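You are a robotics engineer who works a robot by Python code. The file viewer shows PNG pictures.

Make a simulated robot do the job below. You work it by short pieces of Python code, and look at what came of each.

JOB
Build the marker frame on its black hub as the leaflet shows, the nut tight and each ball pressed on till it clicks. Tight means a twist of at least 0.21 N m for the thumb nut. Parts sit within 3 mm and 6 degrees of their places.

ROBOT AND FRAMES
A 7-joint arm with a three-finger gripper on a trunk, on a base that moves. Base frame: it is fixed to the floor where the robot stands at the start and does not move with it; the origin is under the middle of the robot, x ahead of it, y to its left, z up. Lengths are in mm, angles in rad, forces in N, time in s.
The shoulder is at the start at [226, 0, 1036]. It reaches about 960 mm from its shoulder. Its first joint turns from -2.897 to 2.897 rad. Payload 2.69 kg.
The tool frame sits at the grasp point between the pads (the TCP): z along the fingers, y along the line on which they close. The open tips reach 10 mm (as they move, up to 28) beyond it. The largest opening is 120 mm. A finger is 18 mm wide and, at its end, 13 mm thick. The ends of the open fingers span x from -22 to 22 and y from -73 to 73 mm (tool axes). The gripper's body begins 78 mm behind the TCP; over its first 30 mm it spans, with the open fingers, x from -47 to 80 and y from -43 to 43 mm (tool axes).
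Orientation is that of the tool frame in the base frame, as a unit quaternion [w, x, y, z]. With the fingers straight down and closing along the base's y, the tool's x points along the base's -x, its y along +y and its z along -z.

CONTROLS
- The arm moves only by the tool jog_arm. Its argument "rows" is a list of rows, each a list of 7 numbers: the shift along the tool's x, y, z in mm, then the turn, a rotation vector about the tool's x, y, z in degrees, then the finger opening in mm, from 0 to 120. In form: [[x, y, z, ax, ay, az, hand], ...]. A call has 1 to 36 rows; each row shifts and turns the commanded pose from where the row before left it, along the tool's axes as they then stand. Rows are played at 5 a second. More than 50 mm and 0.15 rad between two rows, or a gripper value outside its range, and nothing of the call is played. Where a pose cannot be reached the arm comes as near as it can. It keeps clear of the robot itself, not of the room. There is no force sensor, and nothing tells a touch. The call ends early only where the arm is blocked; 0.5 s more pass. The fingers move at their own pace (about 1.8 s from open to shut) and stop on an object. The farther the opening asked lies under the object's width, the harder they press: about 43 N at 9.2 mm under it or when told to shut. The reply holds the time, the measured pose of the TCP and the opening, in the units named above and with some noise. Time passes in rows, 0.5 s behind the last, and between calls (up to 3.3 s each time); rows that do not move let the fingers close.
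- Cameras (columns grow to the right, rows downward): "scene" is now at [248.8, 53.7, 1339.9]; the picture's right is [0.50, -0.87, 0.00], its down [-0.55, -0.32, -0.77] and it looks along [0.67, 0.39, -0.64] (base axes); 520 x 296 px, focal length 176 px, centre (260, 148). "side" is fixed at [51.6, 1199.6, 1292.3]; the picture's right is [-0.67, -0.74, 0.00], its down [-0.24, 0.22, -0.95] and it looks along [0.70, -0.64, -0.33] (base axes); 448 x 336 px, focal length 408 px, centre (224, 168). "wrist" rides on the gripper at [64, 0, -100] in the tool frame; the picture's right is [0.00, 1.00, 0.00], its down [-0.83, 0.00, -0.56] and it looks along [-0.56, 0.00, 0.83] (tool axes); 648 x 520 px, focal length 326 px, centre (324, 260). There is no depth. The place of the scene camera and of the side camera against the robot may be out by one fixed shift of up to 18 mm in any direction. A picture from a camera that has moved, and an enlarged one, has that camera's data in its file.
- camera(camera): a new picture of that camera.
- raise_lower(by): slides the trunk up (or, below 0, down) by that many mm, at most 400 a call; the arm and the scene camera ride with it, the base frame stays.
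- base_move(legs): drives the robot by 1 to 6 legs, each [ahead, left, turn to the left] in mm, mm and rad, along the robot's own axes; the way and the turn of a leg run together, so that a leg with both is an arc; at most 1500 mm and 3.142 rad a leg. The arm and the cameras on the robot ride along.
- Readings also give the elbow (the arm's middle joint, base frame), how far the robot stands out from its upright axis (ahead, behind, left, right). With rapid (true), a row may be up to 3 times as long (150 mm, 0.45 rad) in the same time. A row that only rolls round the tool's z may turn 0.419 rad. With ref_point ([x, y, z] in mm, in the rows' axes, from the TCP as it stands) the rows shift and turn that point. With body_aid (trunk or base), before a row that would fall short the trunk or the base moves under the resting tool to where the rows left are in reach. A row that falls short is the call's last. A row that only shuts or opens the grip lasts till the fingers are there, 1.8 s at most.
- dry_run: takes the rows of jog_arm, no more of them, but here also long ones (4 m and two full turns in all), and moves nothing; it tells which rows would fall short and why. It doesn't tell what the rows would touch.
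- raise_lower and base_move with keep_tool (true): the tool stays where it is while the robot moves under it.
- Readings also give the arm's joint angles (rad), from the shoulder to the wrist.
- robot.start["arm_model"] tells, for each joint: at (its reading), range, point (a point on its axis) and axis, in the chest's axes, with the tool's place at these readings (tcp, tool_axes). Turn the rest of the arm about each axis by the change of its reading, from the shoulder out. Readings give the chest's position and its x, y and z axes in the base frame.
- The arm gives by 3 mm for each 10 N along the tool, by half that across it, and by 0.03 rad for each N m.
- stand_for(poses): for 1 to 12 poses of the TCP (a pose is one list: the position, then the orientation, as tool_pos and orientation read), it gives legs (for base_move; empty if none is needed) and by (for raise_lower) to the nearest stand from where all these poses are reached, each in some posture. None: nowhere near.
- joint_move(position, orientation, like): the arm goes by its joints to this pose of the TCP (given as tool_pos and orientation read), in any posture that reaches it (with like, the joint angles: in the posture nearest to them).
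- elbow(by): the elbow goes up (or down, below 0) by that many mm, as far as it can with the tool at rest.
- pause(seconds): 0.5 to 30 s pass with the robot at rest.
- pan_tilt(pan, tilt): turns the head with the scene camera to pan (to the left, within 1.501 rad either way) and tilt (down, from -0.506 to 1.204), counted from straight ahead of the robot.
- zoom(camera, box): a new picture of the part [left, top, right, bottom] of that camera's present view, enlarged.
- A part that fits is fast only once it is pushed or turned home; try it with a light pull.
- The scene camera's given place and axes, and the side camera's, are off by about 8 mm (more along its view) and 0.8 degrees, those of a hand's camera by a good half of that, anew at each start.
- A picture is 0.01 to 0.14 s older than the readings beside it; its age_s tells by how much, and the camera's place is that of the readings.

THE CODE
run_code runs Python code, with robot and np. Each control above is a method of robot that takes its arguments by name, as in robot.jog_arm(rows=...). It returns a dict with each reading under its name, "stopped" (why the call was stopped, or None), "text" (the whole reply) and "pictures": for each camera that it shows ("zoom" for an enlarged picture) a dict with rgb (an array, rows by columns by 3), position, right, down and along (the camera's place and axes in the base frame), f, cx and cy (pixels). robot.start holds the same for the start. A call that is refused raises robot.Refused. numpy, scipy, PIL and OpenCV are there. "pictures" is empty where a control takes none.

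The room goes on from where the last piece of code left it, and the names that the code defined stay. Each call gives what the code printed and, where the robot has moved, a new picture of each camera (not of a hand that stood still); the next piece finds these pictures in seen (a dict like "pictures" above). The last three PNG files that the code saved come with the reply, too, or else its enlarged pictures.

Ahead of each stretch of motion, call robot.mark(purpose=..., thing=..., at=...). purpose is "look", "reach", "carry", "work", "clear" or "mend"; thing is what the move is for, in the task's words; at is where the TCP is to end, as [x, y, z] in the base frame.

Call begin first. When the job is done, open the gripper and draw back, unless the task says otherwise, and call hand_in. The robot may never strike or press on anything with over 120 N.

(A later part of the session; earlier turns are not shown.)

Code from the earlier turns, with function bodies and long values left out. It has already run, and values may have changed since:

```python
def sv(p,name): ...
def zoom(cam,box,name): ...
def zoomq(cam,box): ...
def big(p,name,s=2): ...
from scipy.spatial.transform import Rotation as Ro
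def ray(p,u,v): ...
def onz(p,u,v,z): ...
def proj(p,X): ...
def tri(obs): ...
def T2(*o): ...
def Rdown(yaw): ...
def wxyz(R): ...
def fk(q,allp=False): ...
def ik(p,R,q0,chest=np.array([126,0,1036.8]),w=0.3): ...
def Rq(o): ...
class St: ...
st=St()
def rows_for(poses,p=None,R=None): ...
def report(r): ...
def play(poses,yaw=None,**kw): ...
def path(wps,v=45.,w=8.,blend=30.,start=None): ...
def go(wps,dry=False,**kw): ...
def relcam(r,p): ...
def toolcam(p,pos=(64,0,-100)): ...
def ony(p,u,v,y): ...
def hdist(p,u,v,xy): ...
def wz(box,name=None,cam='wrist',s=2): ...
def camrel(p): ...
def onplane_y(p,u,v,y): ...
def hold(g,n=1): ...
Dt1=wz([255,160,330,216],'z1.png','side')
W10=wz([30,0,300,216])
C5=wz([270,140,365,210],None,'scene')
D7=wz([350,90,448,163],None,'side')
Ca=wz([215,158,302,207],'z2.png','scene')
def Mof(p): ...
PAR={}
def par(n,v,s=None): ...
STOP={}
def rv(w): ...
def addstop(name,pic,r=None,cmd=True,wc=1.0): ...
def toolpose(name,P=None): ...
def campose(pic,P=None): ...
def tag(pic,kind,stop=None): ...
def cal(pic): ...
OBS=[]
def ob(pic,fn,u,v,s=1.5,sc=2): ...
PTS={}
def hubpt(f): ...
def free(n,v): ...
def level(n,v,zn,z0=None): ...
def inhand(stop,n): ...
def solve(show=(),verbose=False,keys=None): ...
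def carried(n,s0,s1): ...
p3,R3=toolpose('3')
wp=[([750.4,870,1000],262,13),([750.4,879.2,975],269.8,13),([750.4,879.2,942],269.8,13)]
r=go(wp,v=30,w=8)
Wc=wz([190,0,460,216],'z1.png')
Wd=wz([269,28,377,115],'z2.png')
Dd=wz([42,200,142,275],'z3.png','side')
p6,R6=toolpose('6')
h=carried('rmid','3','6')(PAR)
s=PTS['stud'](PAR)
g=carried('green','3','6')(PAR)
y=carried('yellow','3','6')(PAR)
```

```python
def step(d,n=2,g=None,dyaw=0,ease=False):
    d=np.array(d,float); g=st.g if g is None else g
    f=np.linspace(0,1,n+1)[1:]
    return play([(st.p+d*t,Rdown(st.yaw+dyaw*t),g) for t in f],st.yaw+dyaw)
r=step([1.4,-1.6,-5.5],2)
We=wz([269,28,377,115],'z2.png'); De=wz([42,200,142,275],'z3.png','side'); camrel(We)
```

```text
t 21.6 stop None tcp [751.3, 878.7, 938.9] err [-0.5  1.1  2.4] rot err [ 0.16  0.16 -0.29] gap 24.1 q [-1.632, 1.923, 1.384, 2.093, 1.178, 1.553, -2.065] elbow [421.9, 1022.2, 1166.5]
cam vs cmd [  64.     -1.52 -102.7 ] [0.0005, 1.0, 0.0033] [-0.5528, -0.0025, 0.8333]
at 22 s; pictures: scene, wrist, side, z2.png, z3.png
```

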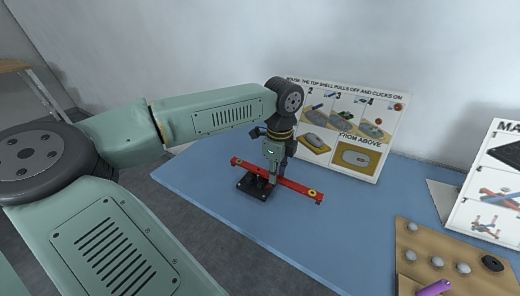

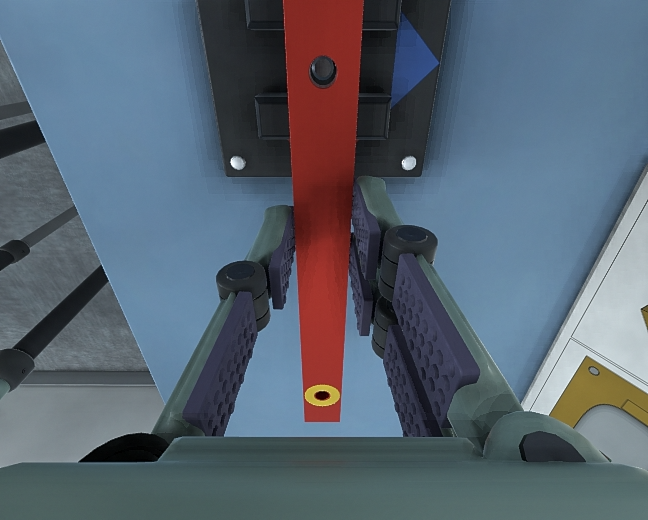

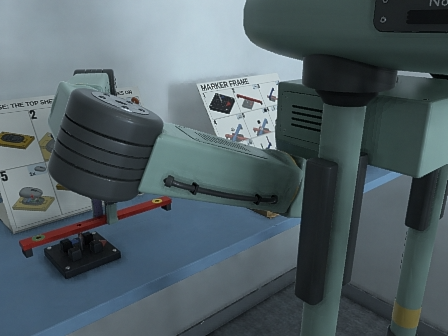

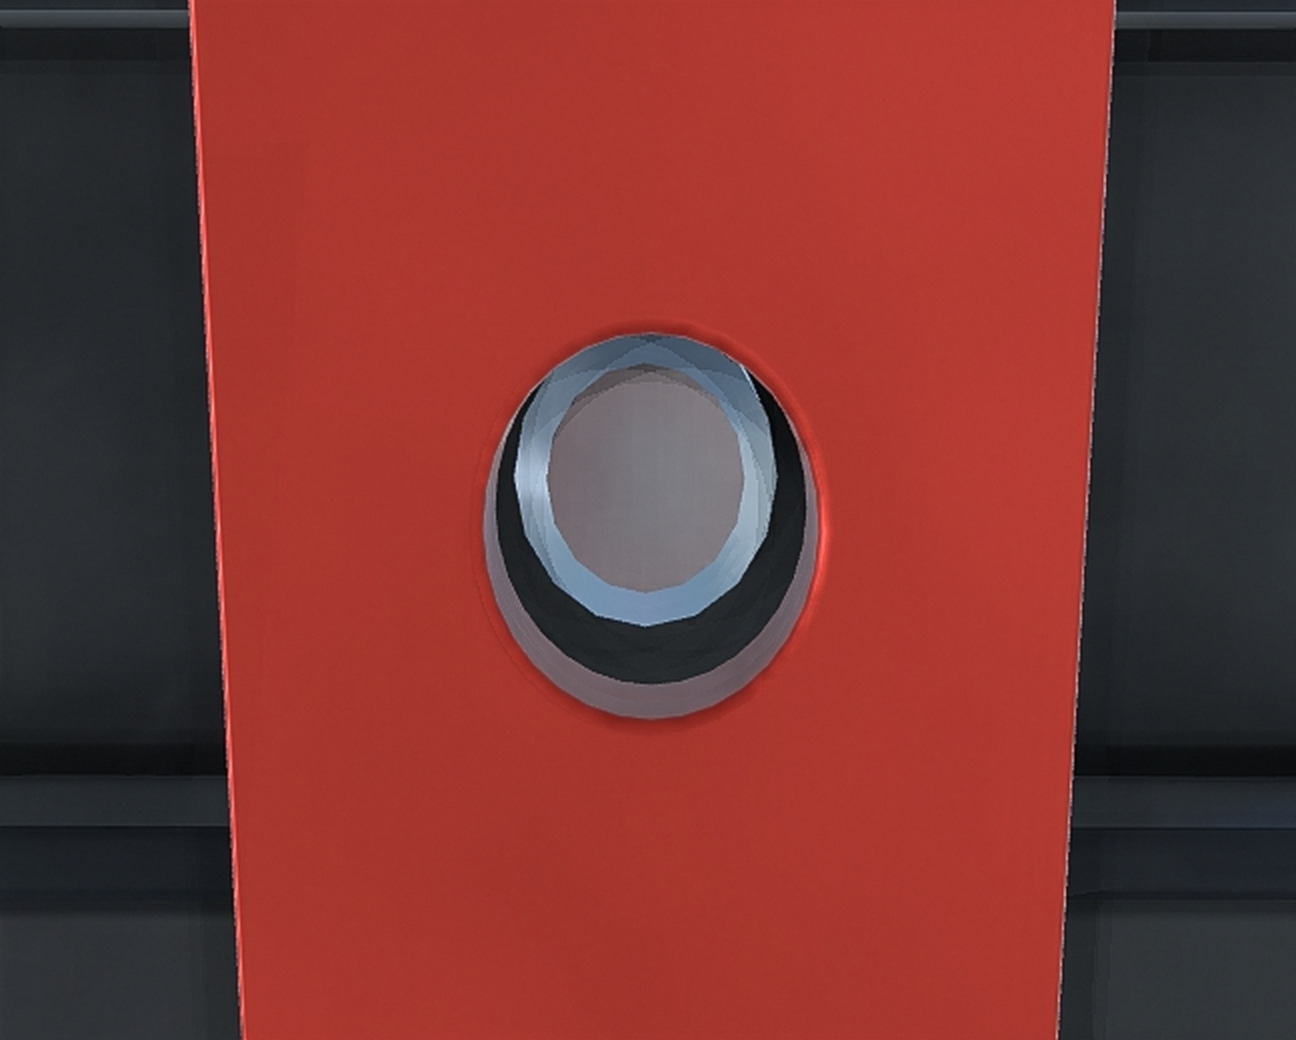

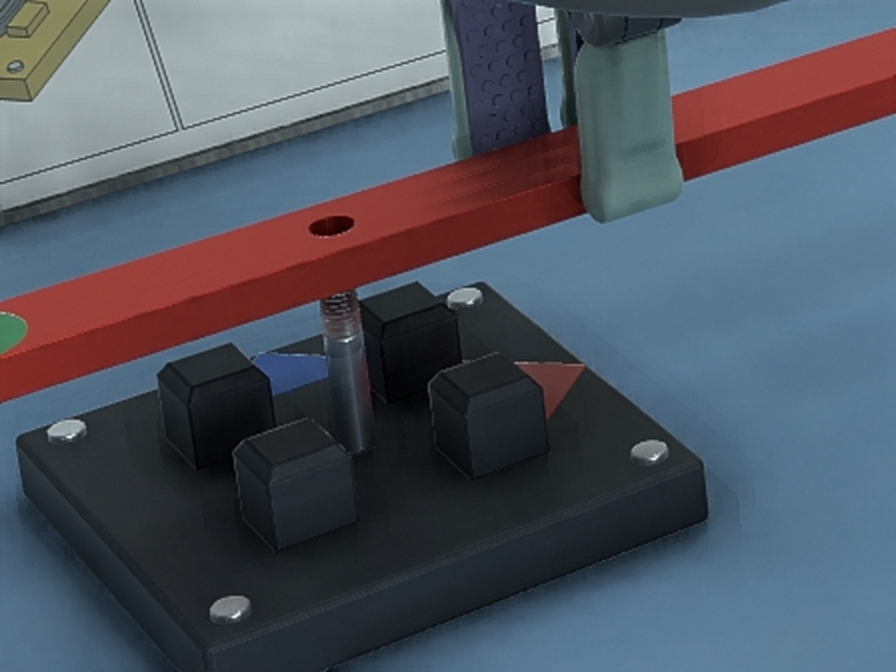

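```python
p0=st.p+[-0.15,0.45,0]
r=play([(p0+[0,0,-dz],st.R,13) for dz in (2,6,12,20,29,36,40,42)])
Wf=wz([190,0,460,216],'z2.png'); Df=wz([10,200,190,300],'z3.png','side'); camrel(Wf)
```

```text
t 23.4 stop None tcp [752.1, 877.9, 895.5] err [ 0.45 -0.15  1.  ] rot err [ 0.16  0.16 -0.2 ] gap 24.1 q [-1.623, 1.88, 1.475, 2.133, 1.26, 1.491, -2.084] elbow [423.8, 1028.5, 1149.9]
cam vs cmd [  63.54   -1.87 -100.  ] [0.0023, 1.0, 0.0029] [-0.5527, -0.0012, 0.8334]
at 23 s; pictures: scene, wrist, side, z2.png, z3.png
```

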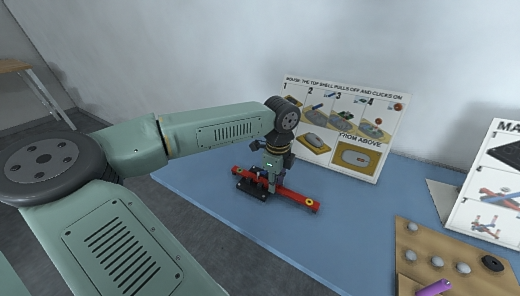

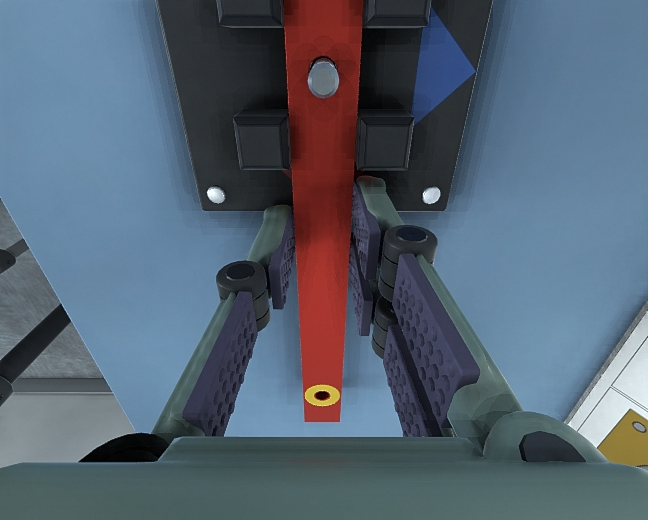

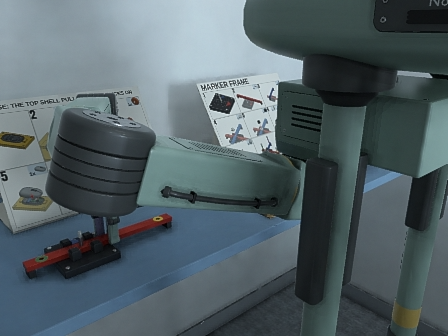

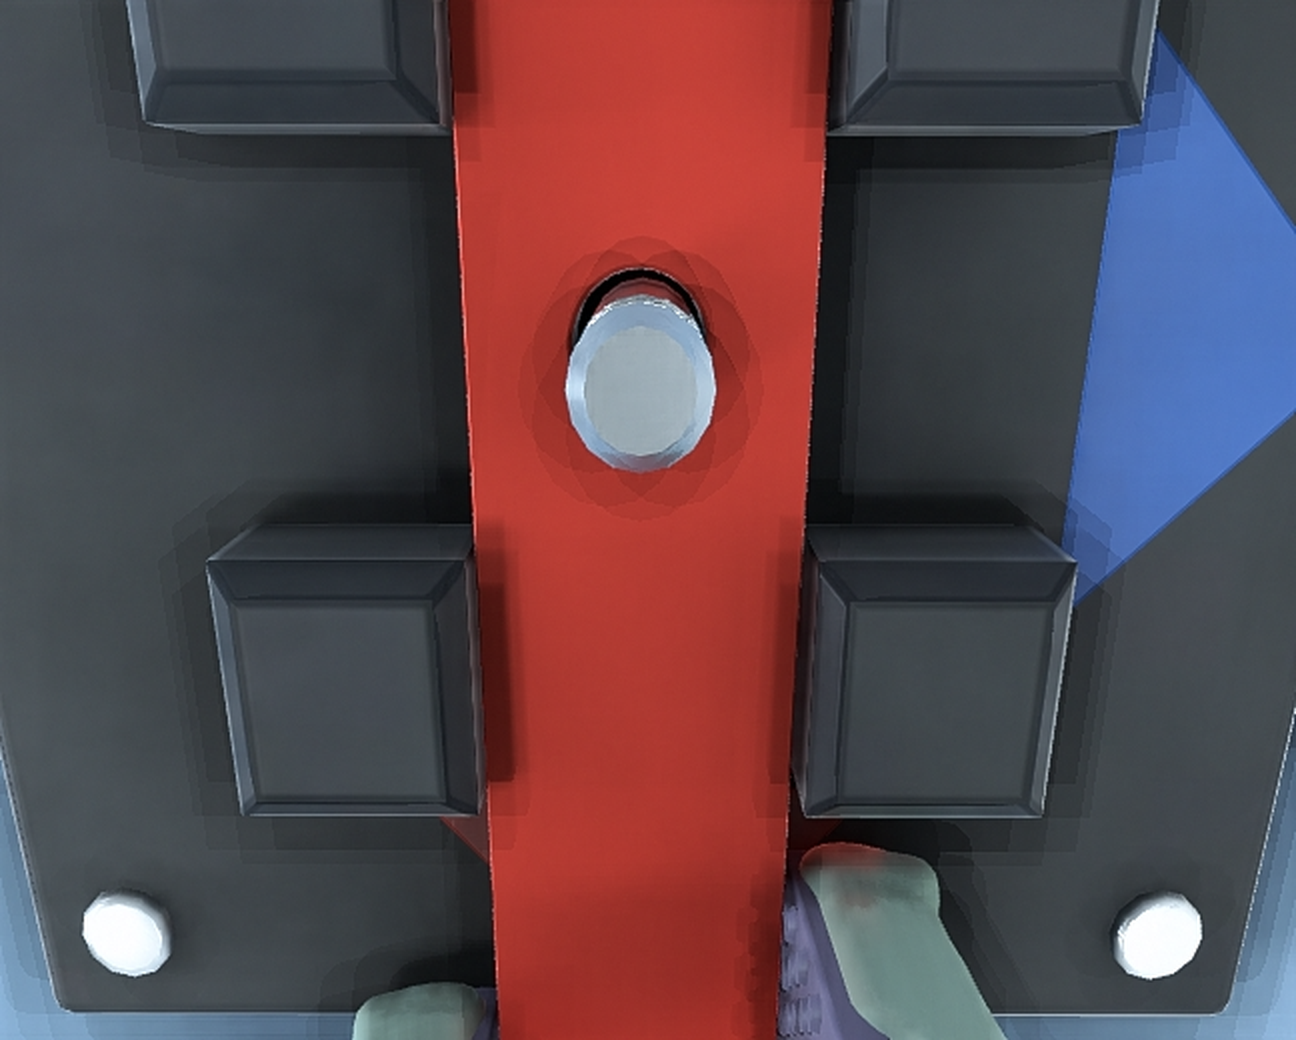

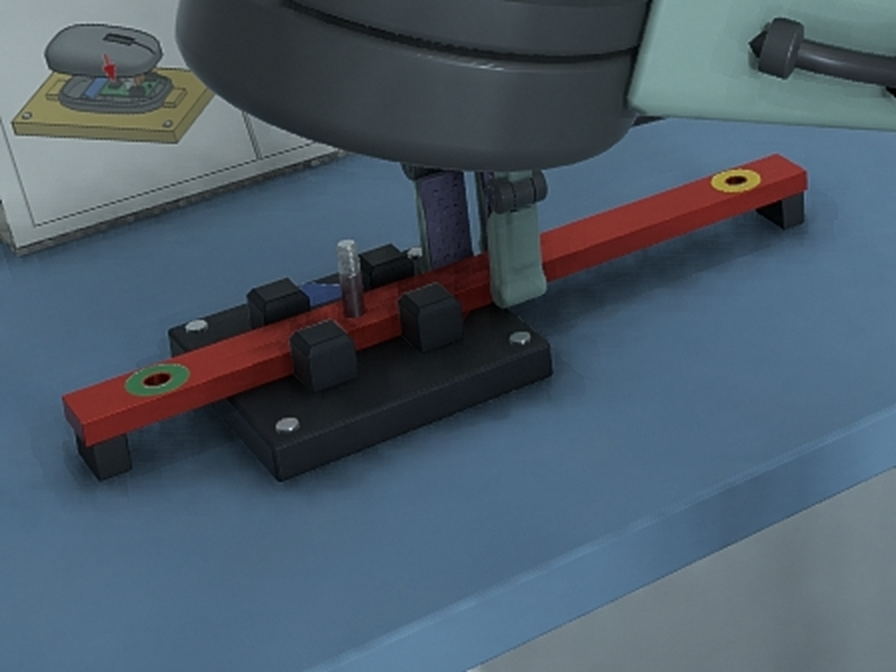

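```python
addstop('7',Wf,r); tag(Wf,'wrist','7'); tag(Df,'side')
for n,uv in {'s+-':(1160,937),'s--':(125,934),'b+':(1158,30)}.items(): ob(Wf,n,*uv,s=2)
ob(Wf,'stud',640.5,390,1.5)
for n,v in dict(G=(751,1013),Y=(750,763)).items(): level(n,v,'zred2',875)
ob(Df,'G',157,379);ob(Df,'Y',736,180); tag(seen['wrist'],'wrist','7'); ob(seen['wrist'],'Y',322.5,395.5,.5,1)
Cf=tag(wz([225,160,330,220],None,'scene'),'scene','B')
print('mouse front',onz(cal(C5),420/2,240/2,866),onz(cal(C5),520/2,256/2,866), 'post top',hdist(cal(Dt1),191/2,108/2,(645,515)))
solve(['wrist','hub','hd','zred','zblue','bmid','purple'])
robot.mark(purpose='clear',thing='red bar',at=[751.6,878,960])
r=play(hold(36))
wp=[([751.6,878,975],269.8,36),([735,560,1045],185,36),([660,190,1020],98,36),([657.4,126,975],89.5,35),([657.4,126,905.2],89.5,34)]
P=go(wp,dry=True,v=42,w=8.3)
```

```text
mouse front [706.36 139.84 866.  ] [718.82 100.47 866.  ] post top [643.99 514.12 962.17]
rms 0.8486844221449801 n 101
  res wrist 5 b+ [ 0.52 -3.26]
  res wrist 7 s+- [-0.85  2.57]
  res wrist 7 b+ [-3.96 -8.17]
wrist [ 3.65  0.53 -2.88  0.28 -0.02 -0.08] +- [0.46 0.46 3.09 0.09 0.09 0.09]
hub [751.28 937.93 864.81  -0.43] +- [0.5  0.48 3.14 0.1 ]
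hd [45.92  1.48 39.84 53.92 33.57 19.23] +- [0.1  0.19 0.25 0.15 0.13 0.1 ]
zred [875.4] +- [3.13]
zblue [885.04] +- [3.13]
bmid [656.79  68.12] +- [0.5  0.51]
purple [658.19 192.97] +- [0.52 0.54]
t 24.4 stop None tcp [752.1, 878.0, 895.5] err [ 0.45 -0.05  1.  ] rot err [ 0.16  0.16 -0.2 ] gap 35.6 q [-1.623, 1.88, 1.477, 2.133, 1.26, 1.489, -2.084] elbow [423.8, 1028.5, 1149.9]
28 every row is in reach
at 24 s; pictures: scene, wrist, side, 081_zoom.png
```

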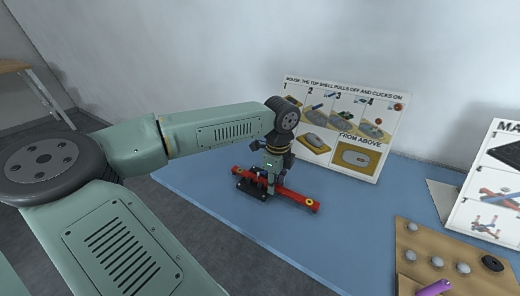

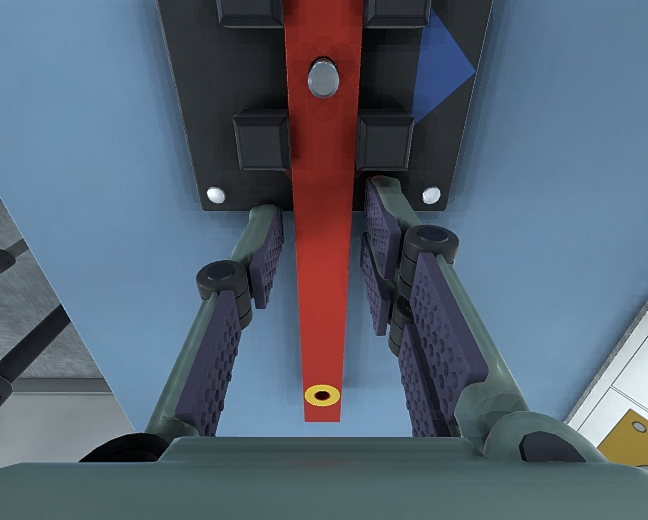

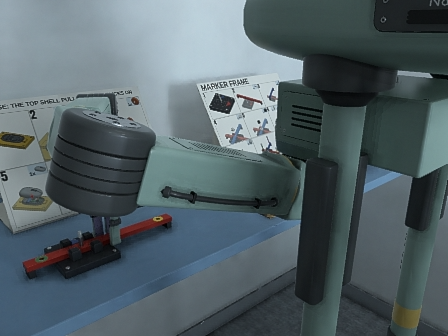

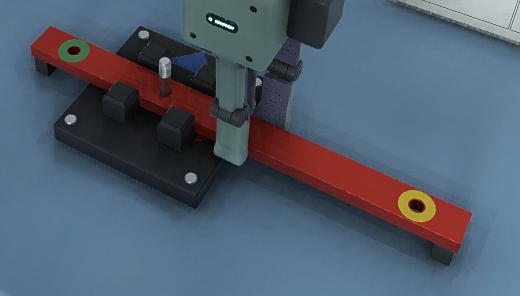

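```python
OBS[:]=[o for o in OBS if not(o[5] in('b+','b-') and o[0]['stop'] in('6','7'))]
wp=[([751.6,878,975],269.8,36),([735,560,1045],185,36),([660,190,1020],98,36),([657.4,126,975],89.5,35),([657.4,126,930],89.5,35)]
robot.mark(purpose='reach',thing='blue bar',at=[657.4,126,905])
r=go(wp,v=42,w=8.3)
Wg=wz([190,0,460,216],'z1.png'); Wh=wz([190,200,460,416],'z2.png'); camrel(Wg)
```

```text
t 30.4 stop None tcp [655.9, 126.6, 925.8] err [-1.5  0.6 -4.2] rot err [ 0.24  0.08 -0.15] gap 35.6 q [0.497, 1.803, 1.546, 1.244, 1.353, 1.67, -0.183] elbow [689.2, 482.1, 1123.4]
cam vs cmd [ 63.12   2.05 -96.7 ] [0.0038, 1.0, -0.0048] [-0.5586, 0.0061, 0.8294]
at 30 s; pictures: scene, wrist, side, z1.png, z2.png
```

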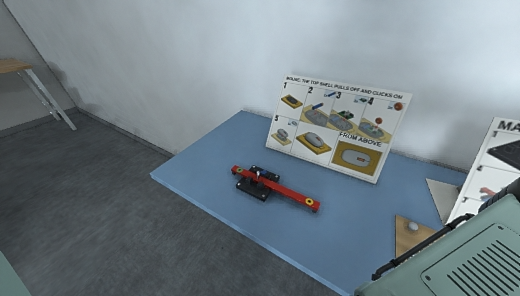

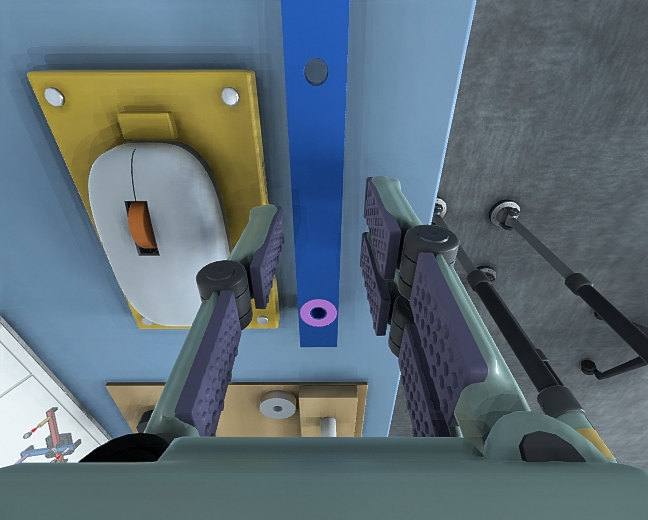

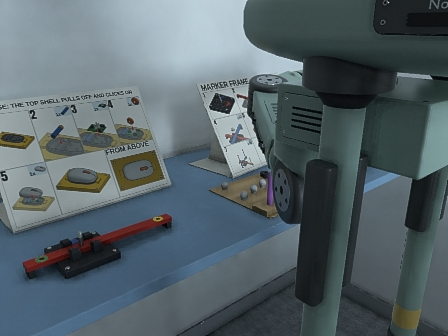

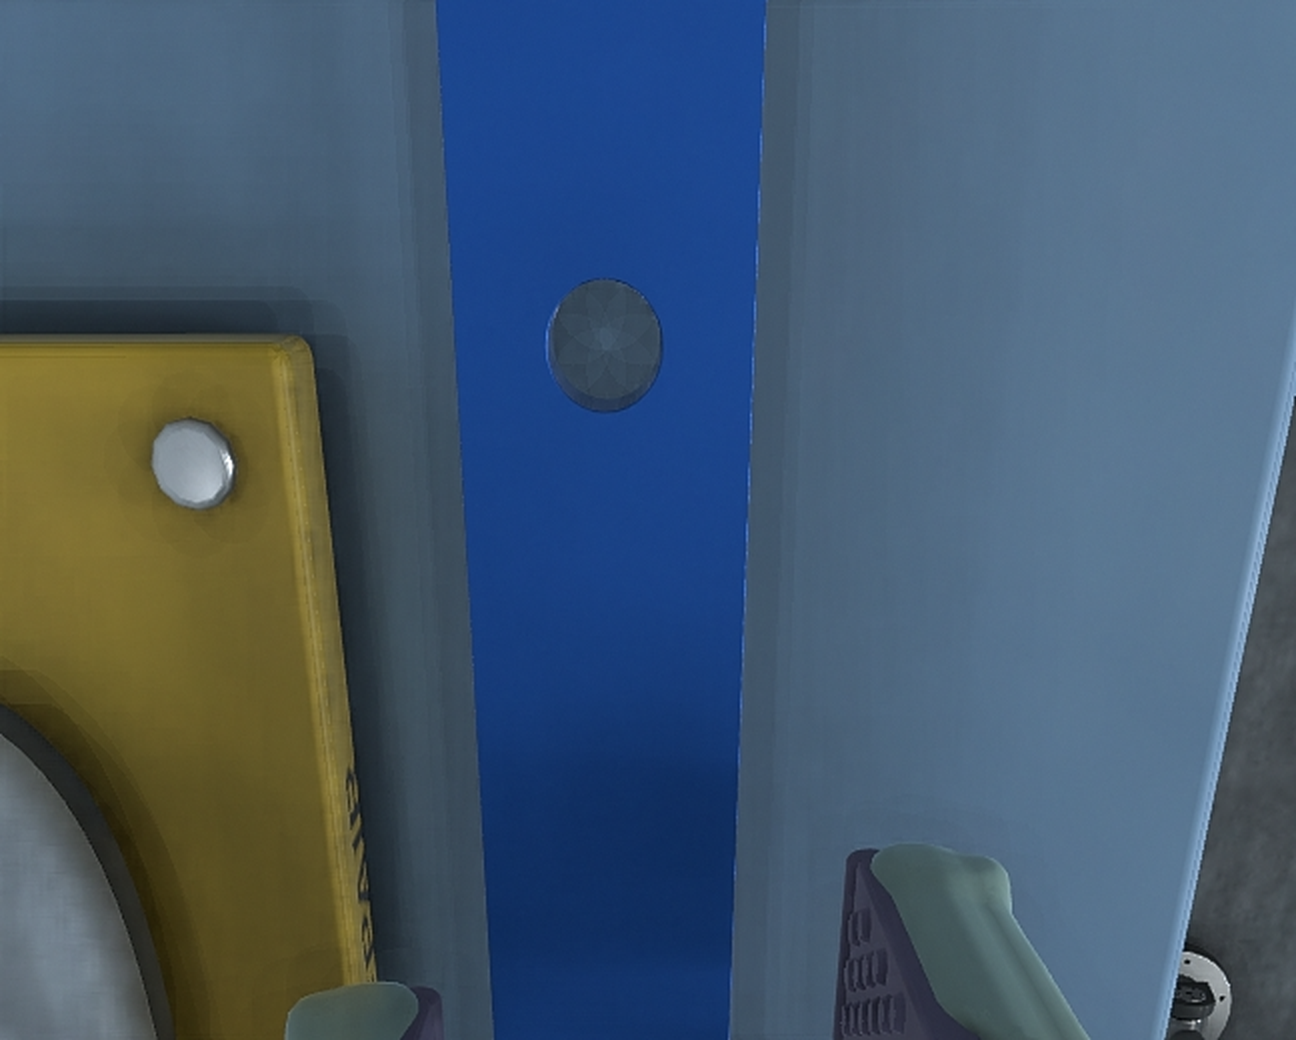

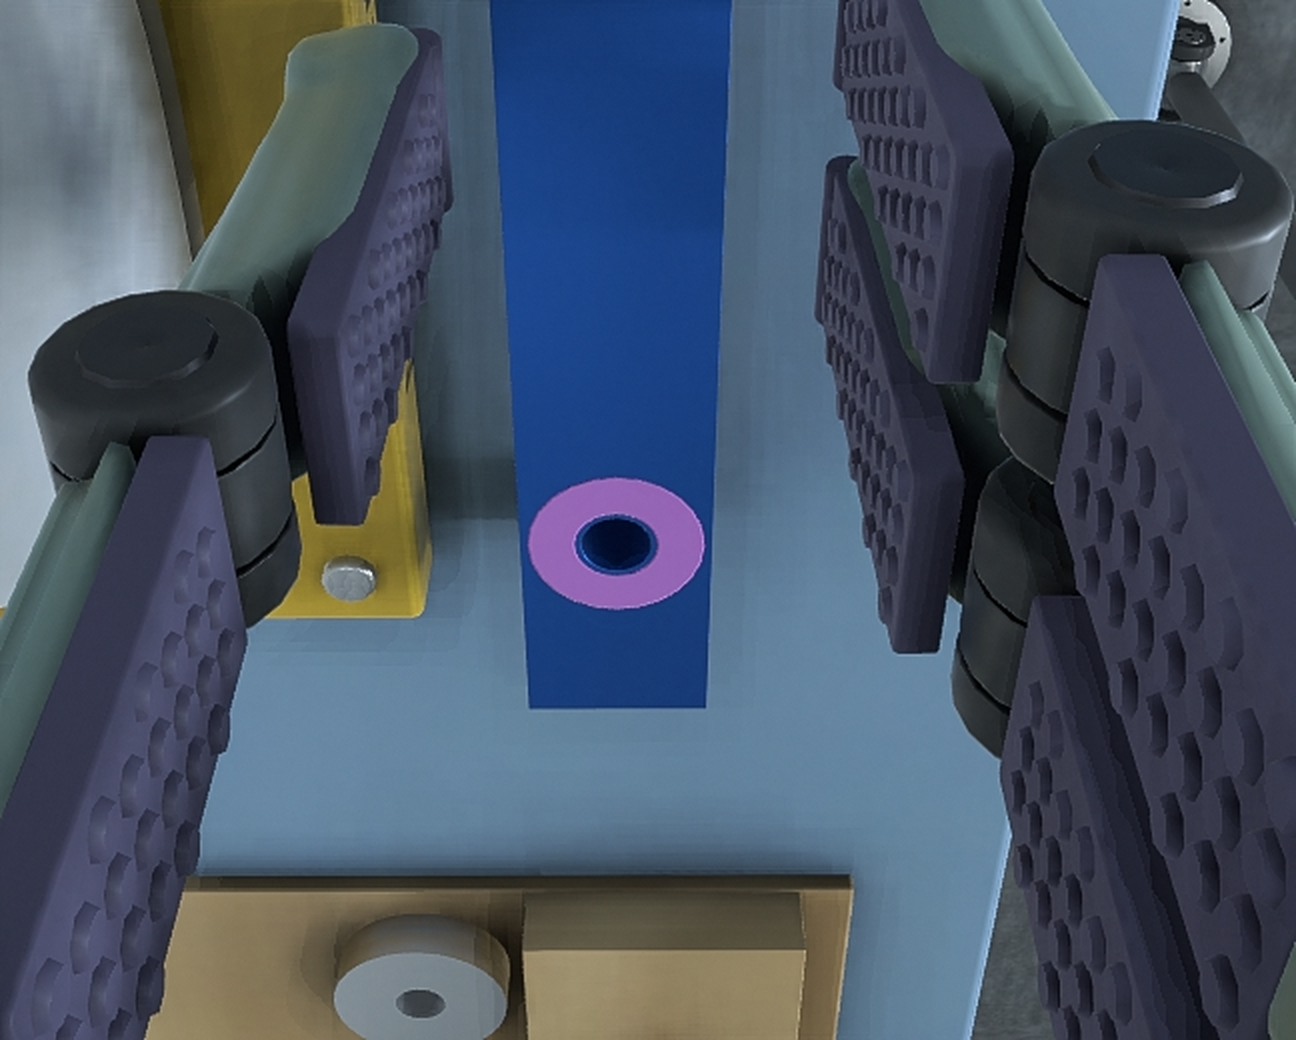

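```python
addstop('8',Wg,r,wc=0.2); tag(Wg,'wrist','8');tag(Wh,'wrist','8'); S8=dict(seen); tag(S8['wrist'],'wrist','8')
ob(Wg,'bmid',604,346); ob(Wh,'purple',616,544); ob(Wg,'scr1',192,464,2)
solve(['wrist','zblue','bmid','purple'])
p8,R8=toolpose('8'); print(p8,p8-st.p)
for n in('white','bmid','purple'): print(n,R8.T@(PTS[n](PAR)-p8))
Dg=tag(wz([15,225,95,285],'z1.png','side'),'side'); Dy=tag(wz([110,195,190,255],'z2.png','side'),'side'); Cg=tag(wz([228,160,325,216],'z3.png','scene'),'scene','B')
Wt=tag(wz([230,370,380,440]),'wrist','8')
```

```text
rms 0.3278674490824547 n 101
wrist [ 3.87  0.49 -2.82  0.19 -0.01 -0.01] +- [0.41 0.41 3.07 0.09 0.08 0.09]
zblue [885.23] +- [3.11]
bmid [656.98  68.25] +- [0.39 0.37]
purple [658.21 192.97] +- [0.42 0.5 ]
[654.92 126.79 926.82] [-2.48  0.79 -3.18]
white [133.72  -2.56  41.13]
bmid [58.67 -2.66 41.38]
purple [-66.06  -2.9   41.79]
at 30 s; pictures: z1.png, z2.png, z3.png
```

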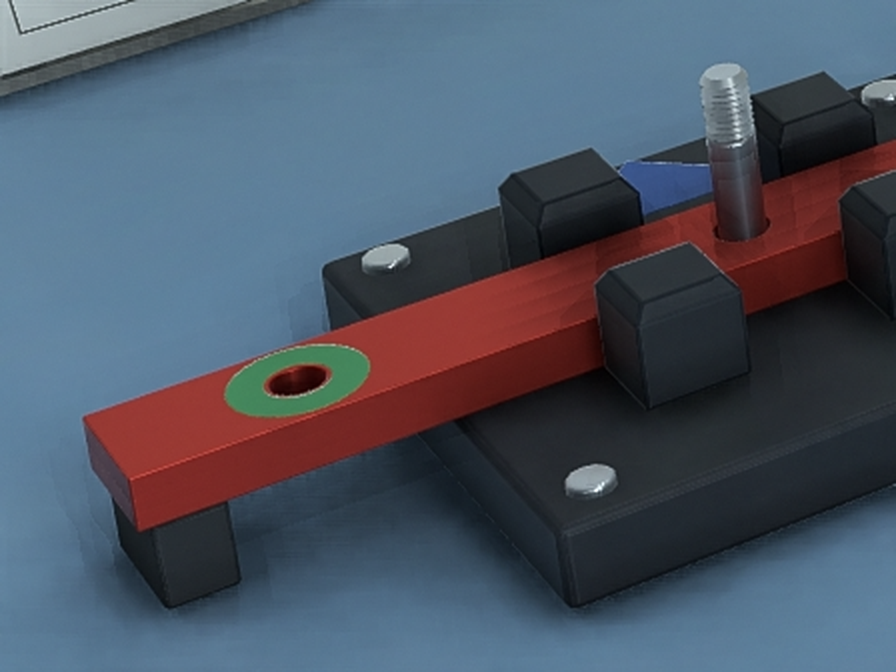

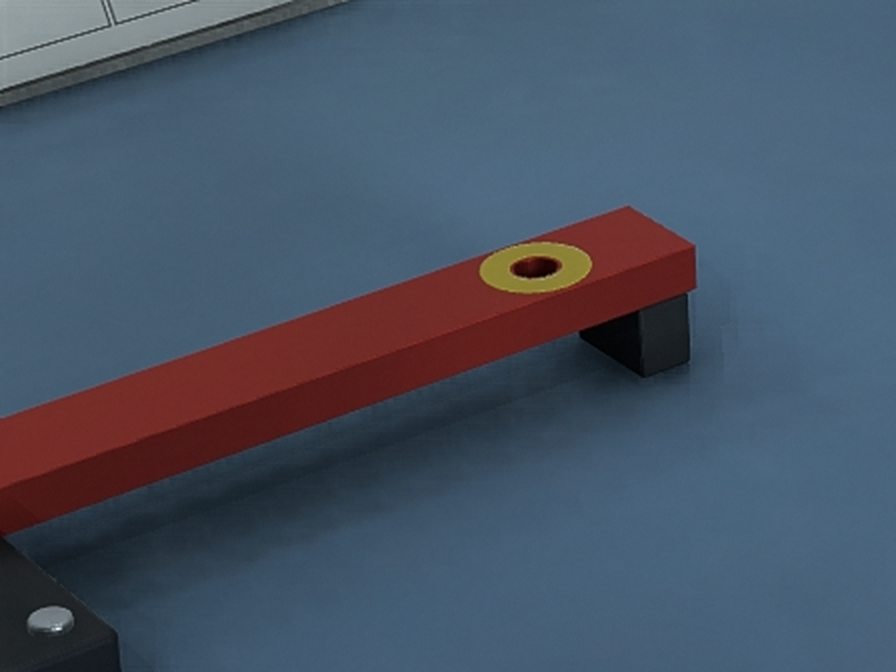

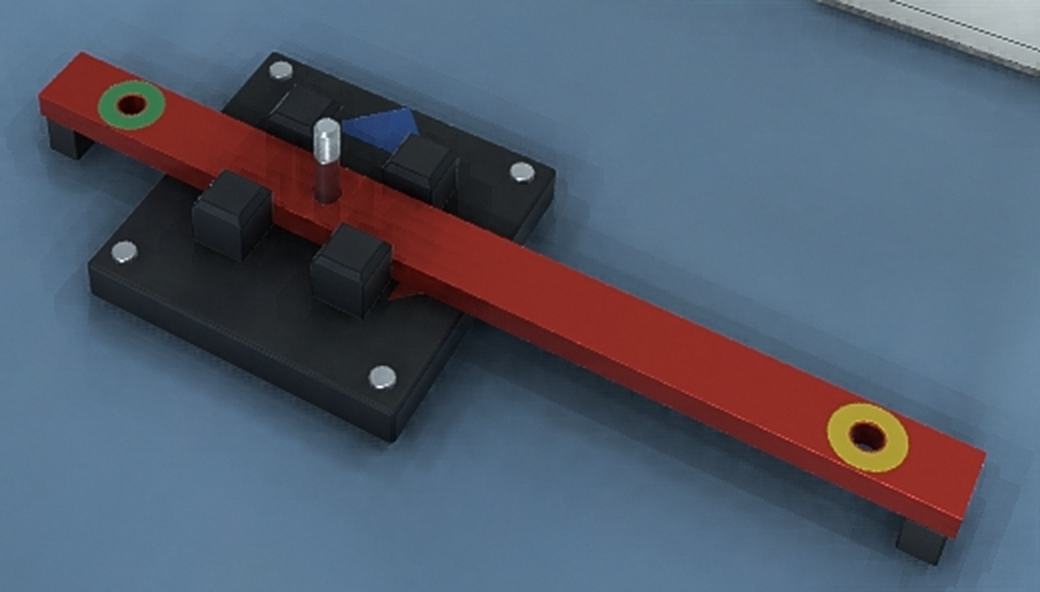

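```python
ob(Dg,'G',297,381);ob(Dy,'Y',536,268);ob(Cg,'G',131.5,104);ob(Cg,'Y',868,437)
def ease(P,n,g=None,yaw=None):
    g=st.g if g is None else g; yaw=st.yaw if yaw is None else yaw; P=np.array(P,float)
    t=np.linspace(0,1,n+1)[1:]; s=t*t*(3-2*t)
    return [(st.p+(P-st.p)*a,Rdown(st.yaw+(yaw-st.yaw)*a),st.g+(g-st.g)*a if abs(g-st.g)>=3*n else g) for a in s],yaw
r=play(*ease([658.5,126,903.5],4))
Wi=wz([190,0,460,216],'z1.png'); camrel(Wi)
```

```text
t 31.6 stop None tcp [657.3, 125.7, 900.1] err [-1.2 -0.3 -3.4] rot err [0.08 0.08 0.01] gap 35.6 q [0.489, 1.77, 1.571, 1.264, 1.375, 1.632, -0.19] elbow [693.6, 482.6, 1105.6]
cam vs cmd [ 64.82   1.93 -95.7 ] [0.0042, 1.0, -0.003] [-0.5584, 0.0049, 0.8295]
at 32 s; pictures: scene, wrist, side, z1.png
```

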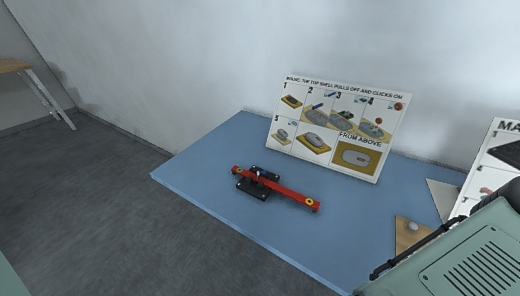

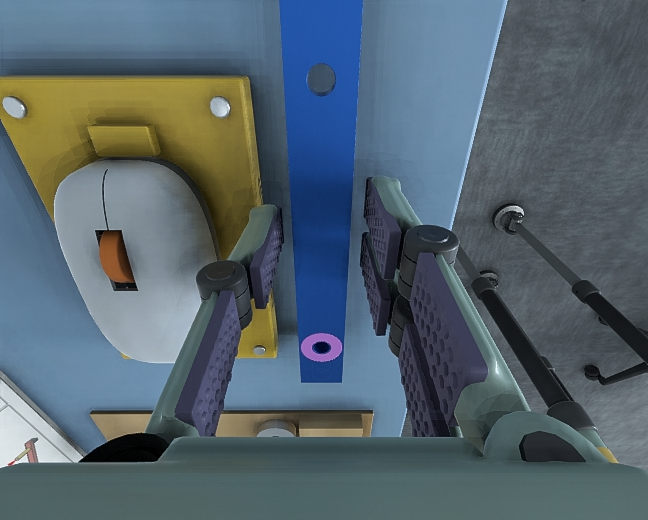

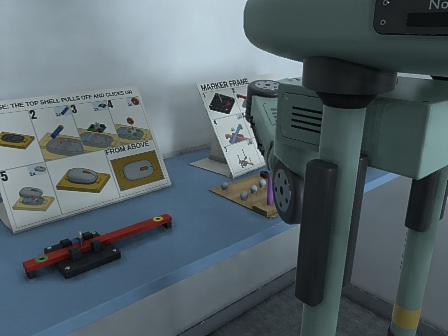

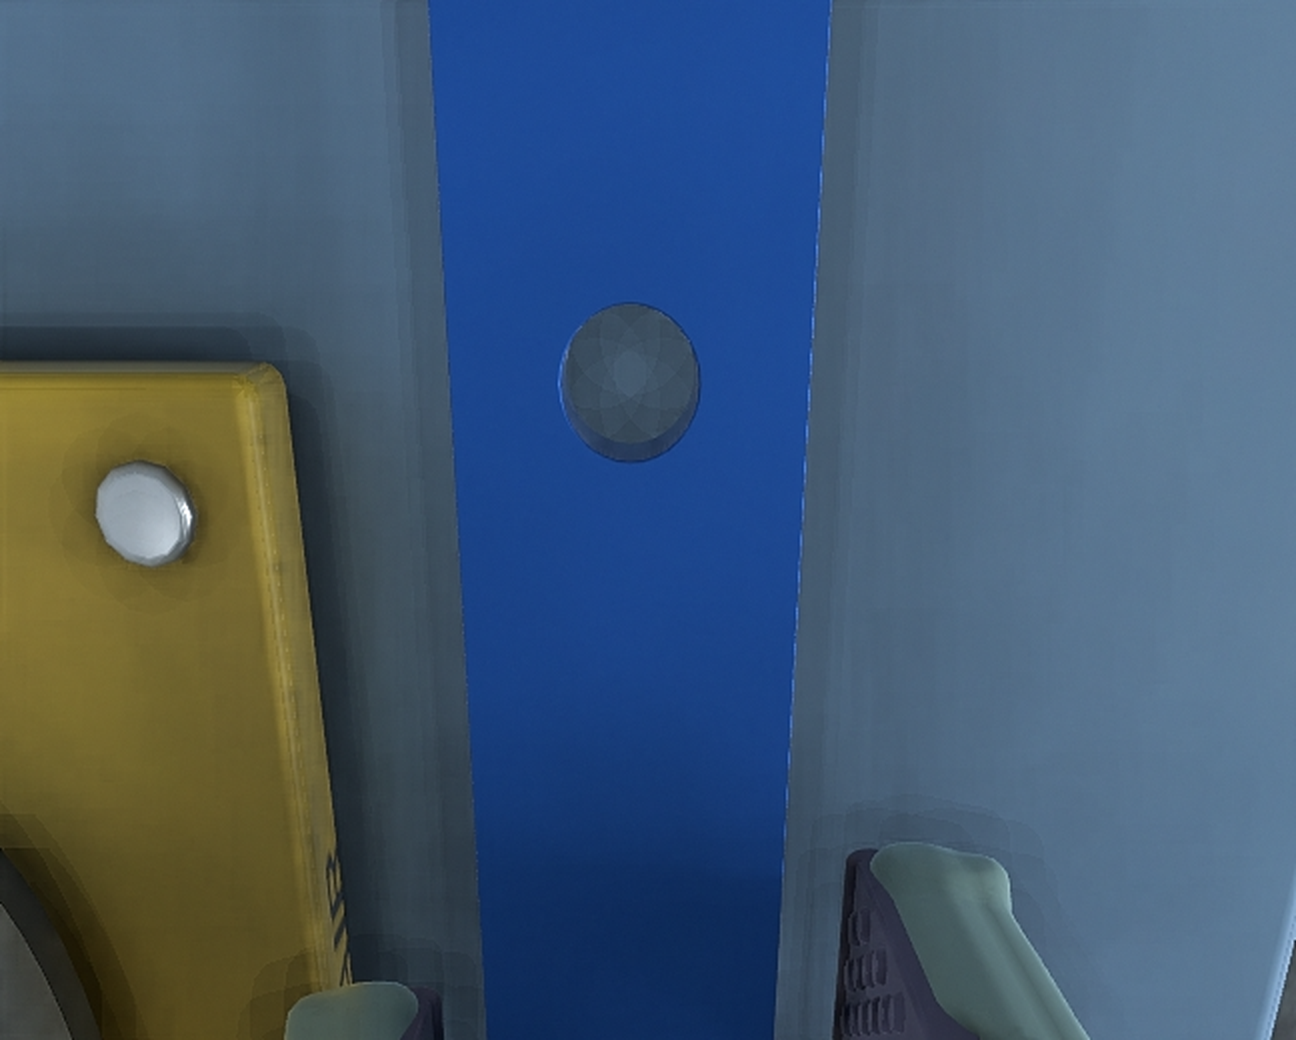

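```python
addstop('9',Wi,r,wc=0.1); tag(Wi,'wrist','9'); ob(Wi,'bmid',629.5,383); ob(Wi,'scr1',144,514,2); tag(seen['wrist'],'wrist','9'); ob(seen['wrist'],'purple',321.3,347.3,.4,1)
solve(['wrist','hub','G','Y','zred2'])
p9,R9=toolpose('9'); print(p9,p9-st.p,(Ro.from_matrix(R9)*st.R.inv()).as_rotvec(degrees=True))
for n in('white','bmid','purple'): print(n,R9.T@(PTS[n](PAR)-p9))
E=Ro.from_rotvec([0.2,0.2,-0.1],degrees=True)
st.R=E*st.R; st.p=st.p+np.array([-1.5,0.2,-3.0])
P=st.p+[0.7,0,0]
r=play([(P,Rdown(89.45),31),(P,Rdown(89.45),13),(P,Rdown(89.45),13)],89.45)
Wj=wz([190,0,460,216],'z1.png'); camrel(Wj)
wp=[(P+[0,0,75],89.45,13),([690,250,1055],80,13),([790,800,1045],12,13),([808,937.5,990],-0.4,13),([808,937.5,940],-0.4,13)]
Q=go(wp,dry=True,v=42,w=8.3)
```

```text
rms 0.35608619173185885 n 108
wrist [ 3.72  0.44 -2.84  0.2   0.02 -0.04] +- [0.39 0.39 3.08 0.09 0.08 0.08]
hub [751.2  937.86 864.69  -0.35] +- [0.46 0.45 3.13 0.09]
G [ 752.14 1013.09] +- [0.71 0.55]
Y [749.94 762.97] +- [0.51 0.49]
zred2 [874.66] +- [3.13]
[656.84 126.17 900.54] [-1.66  0.17 -2.96] [0.16 0.12 0.15]
white [133.09  -0.29  15.13]
bmid [58.08 -0.47 15.33]
purple [-66.53  -0.9   15.67]
t 32.7 stop None tcp [658.0, 127.2, 900.6] err [0.3 1.  0.1] rot err [0.08 0.08 0.06] gap 23.8 q [0.487, 1.77, 1.569, 1.265, 1.377, 1.632, -0.19] elbow [697.2, 485.3, 1108.0]
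cam vs cmd [  64.8    -0.32 -100.2 ] [0.0059, 1.0, -0.0034] [-0.5578, 0.0062, 0.83]
26 every row is in reach
at 33 s; pictures: scene, wrist, side, z1.png
```

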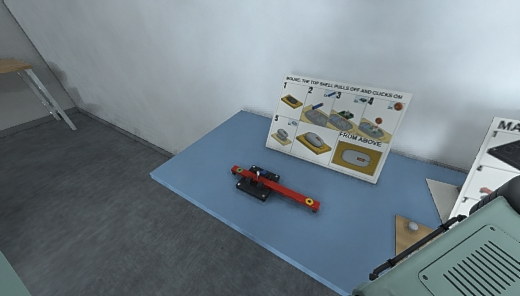

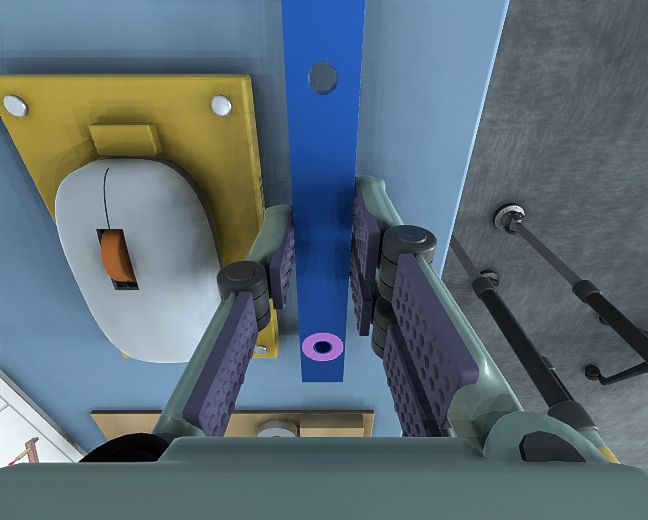

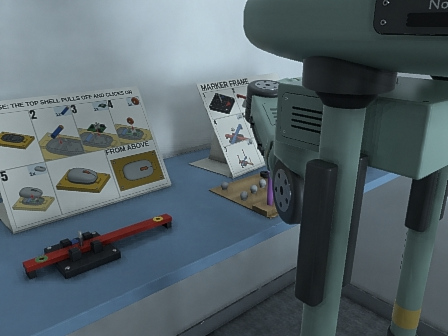

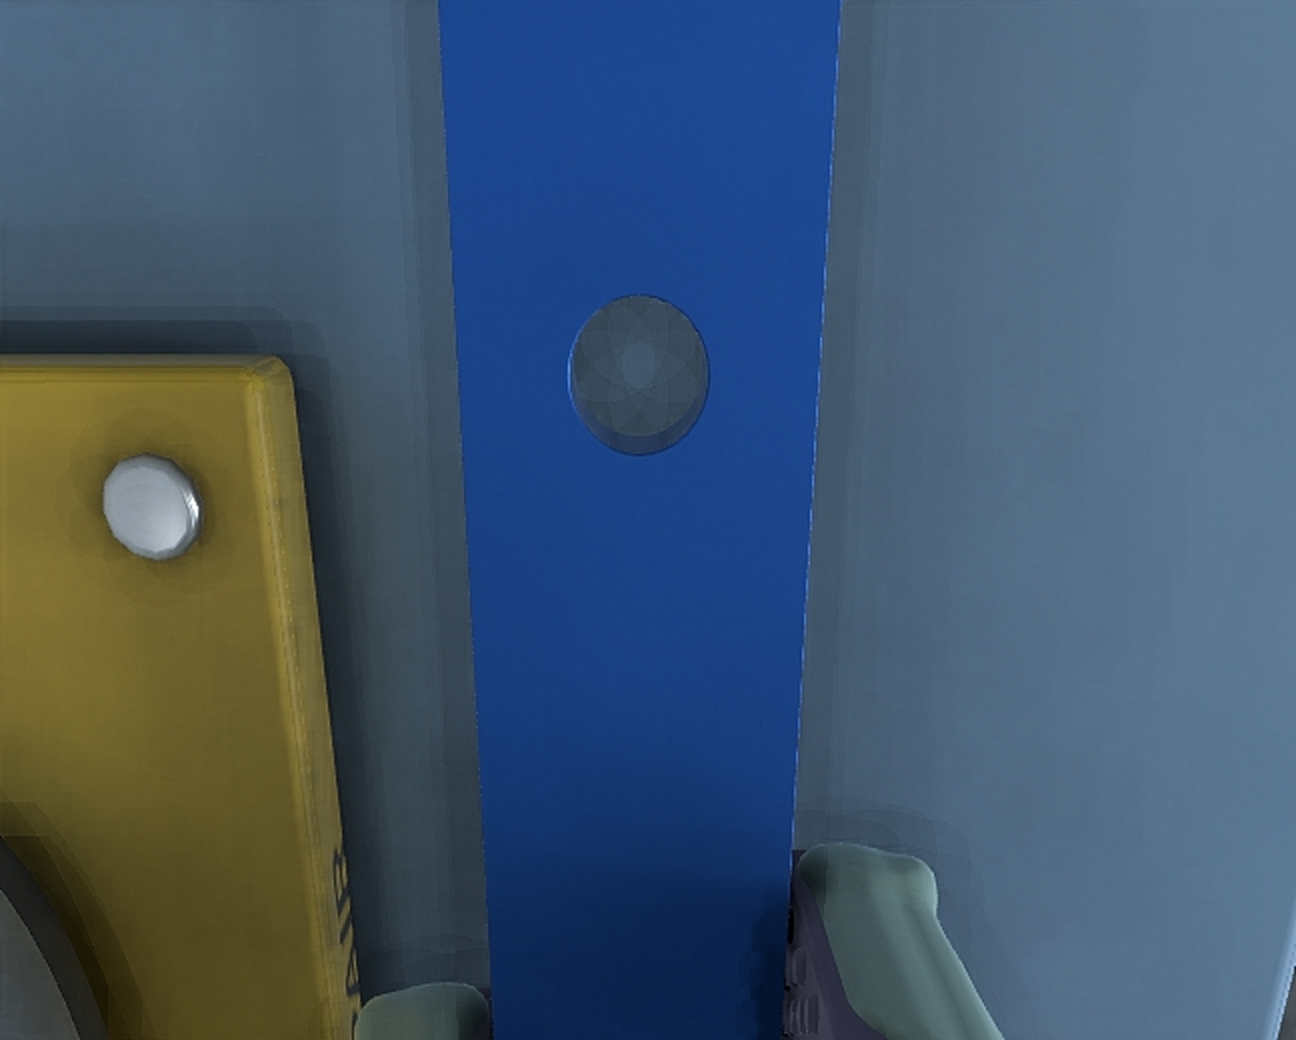

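```python
addstop('10',Wj,r); tag(Wj,'wrist','10'); ob(Wj,'bmid',638.5,375.5); ob(Wj,'scr1',152,507,2); tag(seen['wrist'],'wrist','10'); ob(seen['wrist'],'purple',322.6,347,.4,1)
wp=[(P+[0,0,75],89.45,13),([690,250,1055],80,13),([790,800,1045],12,13),([809.3,937.3,990],-0.3,13),([809.3,937.3,936],-0.3,13)]
robot.mark(purpose='carry',thing='blue bar',at=[809.3,937.3,936])
r=go(wp,v=42,w=8.3)
Wk=wz([190,0,460,216],'z1.png'); Wl=wz([269,28,377,115],'z2.png'); Dk=wz([20,180,150,280],'z3.png','side'); camrel(Wk)
```

```text
t 38.4 stop None tcp [811.0, 937.3, 937.0] err [1.7 0.  1. ] rot err [-0.   -0.34 -0.04] gap 23.8 q [-1.497, 1.744, 1.351, 1.819, 1.349, 1.731, 2.779] elbow [465.9, 1032.0, 1108.3]
cam vs cmd [  65.1    -0.44 -100.7 ] [0.0026, 1.0, -0.0003] [-0.5596, 0.0016, 0.8288]
at 38 s; pictures: scene, wrist, side, z1.png, z2.png, z3.png
```

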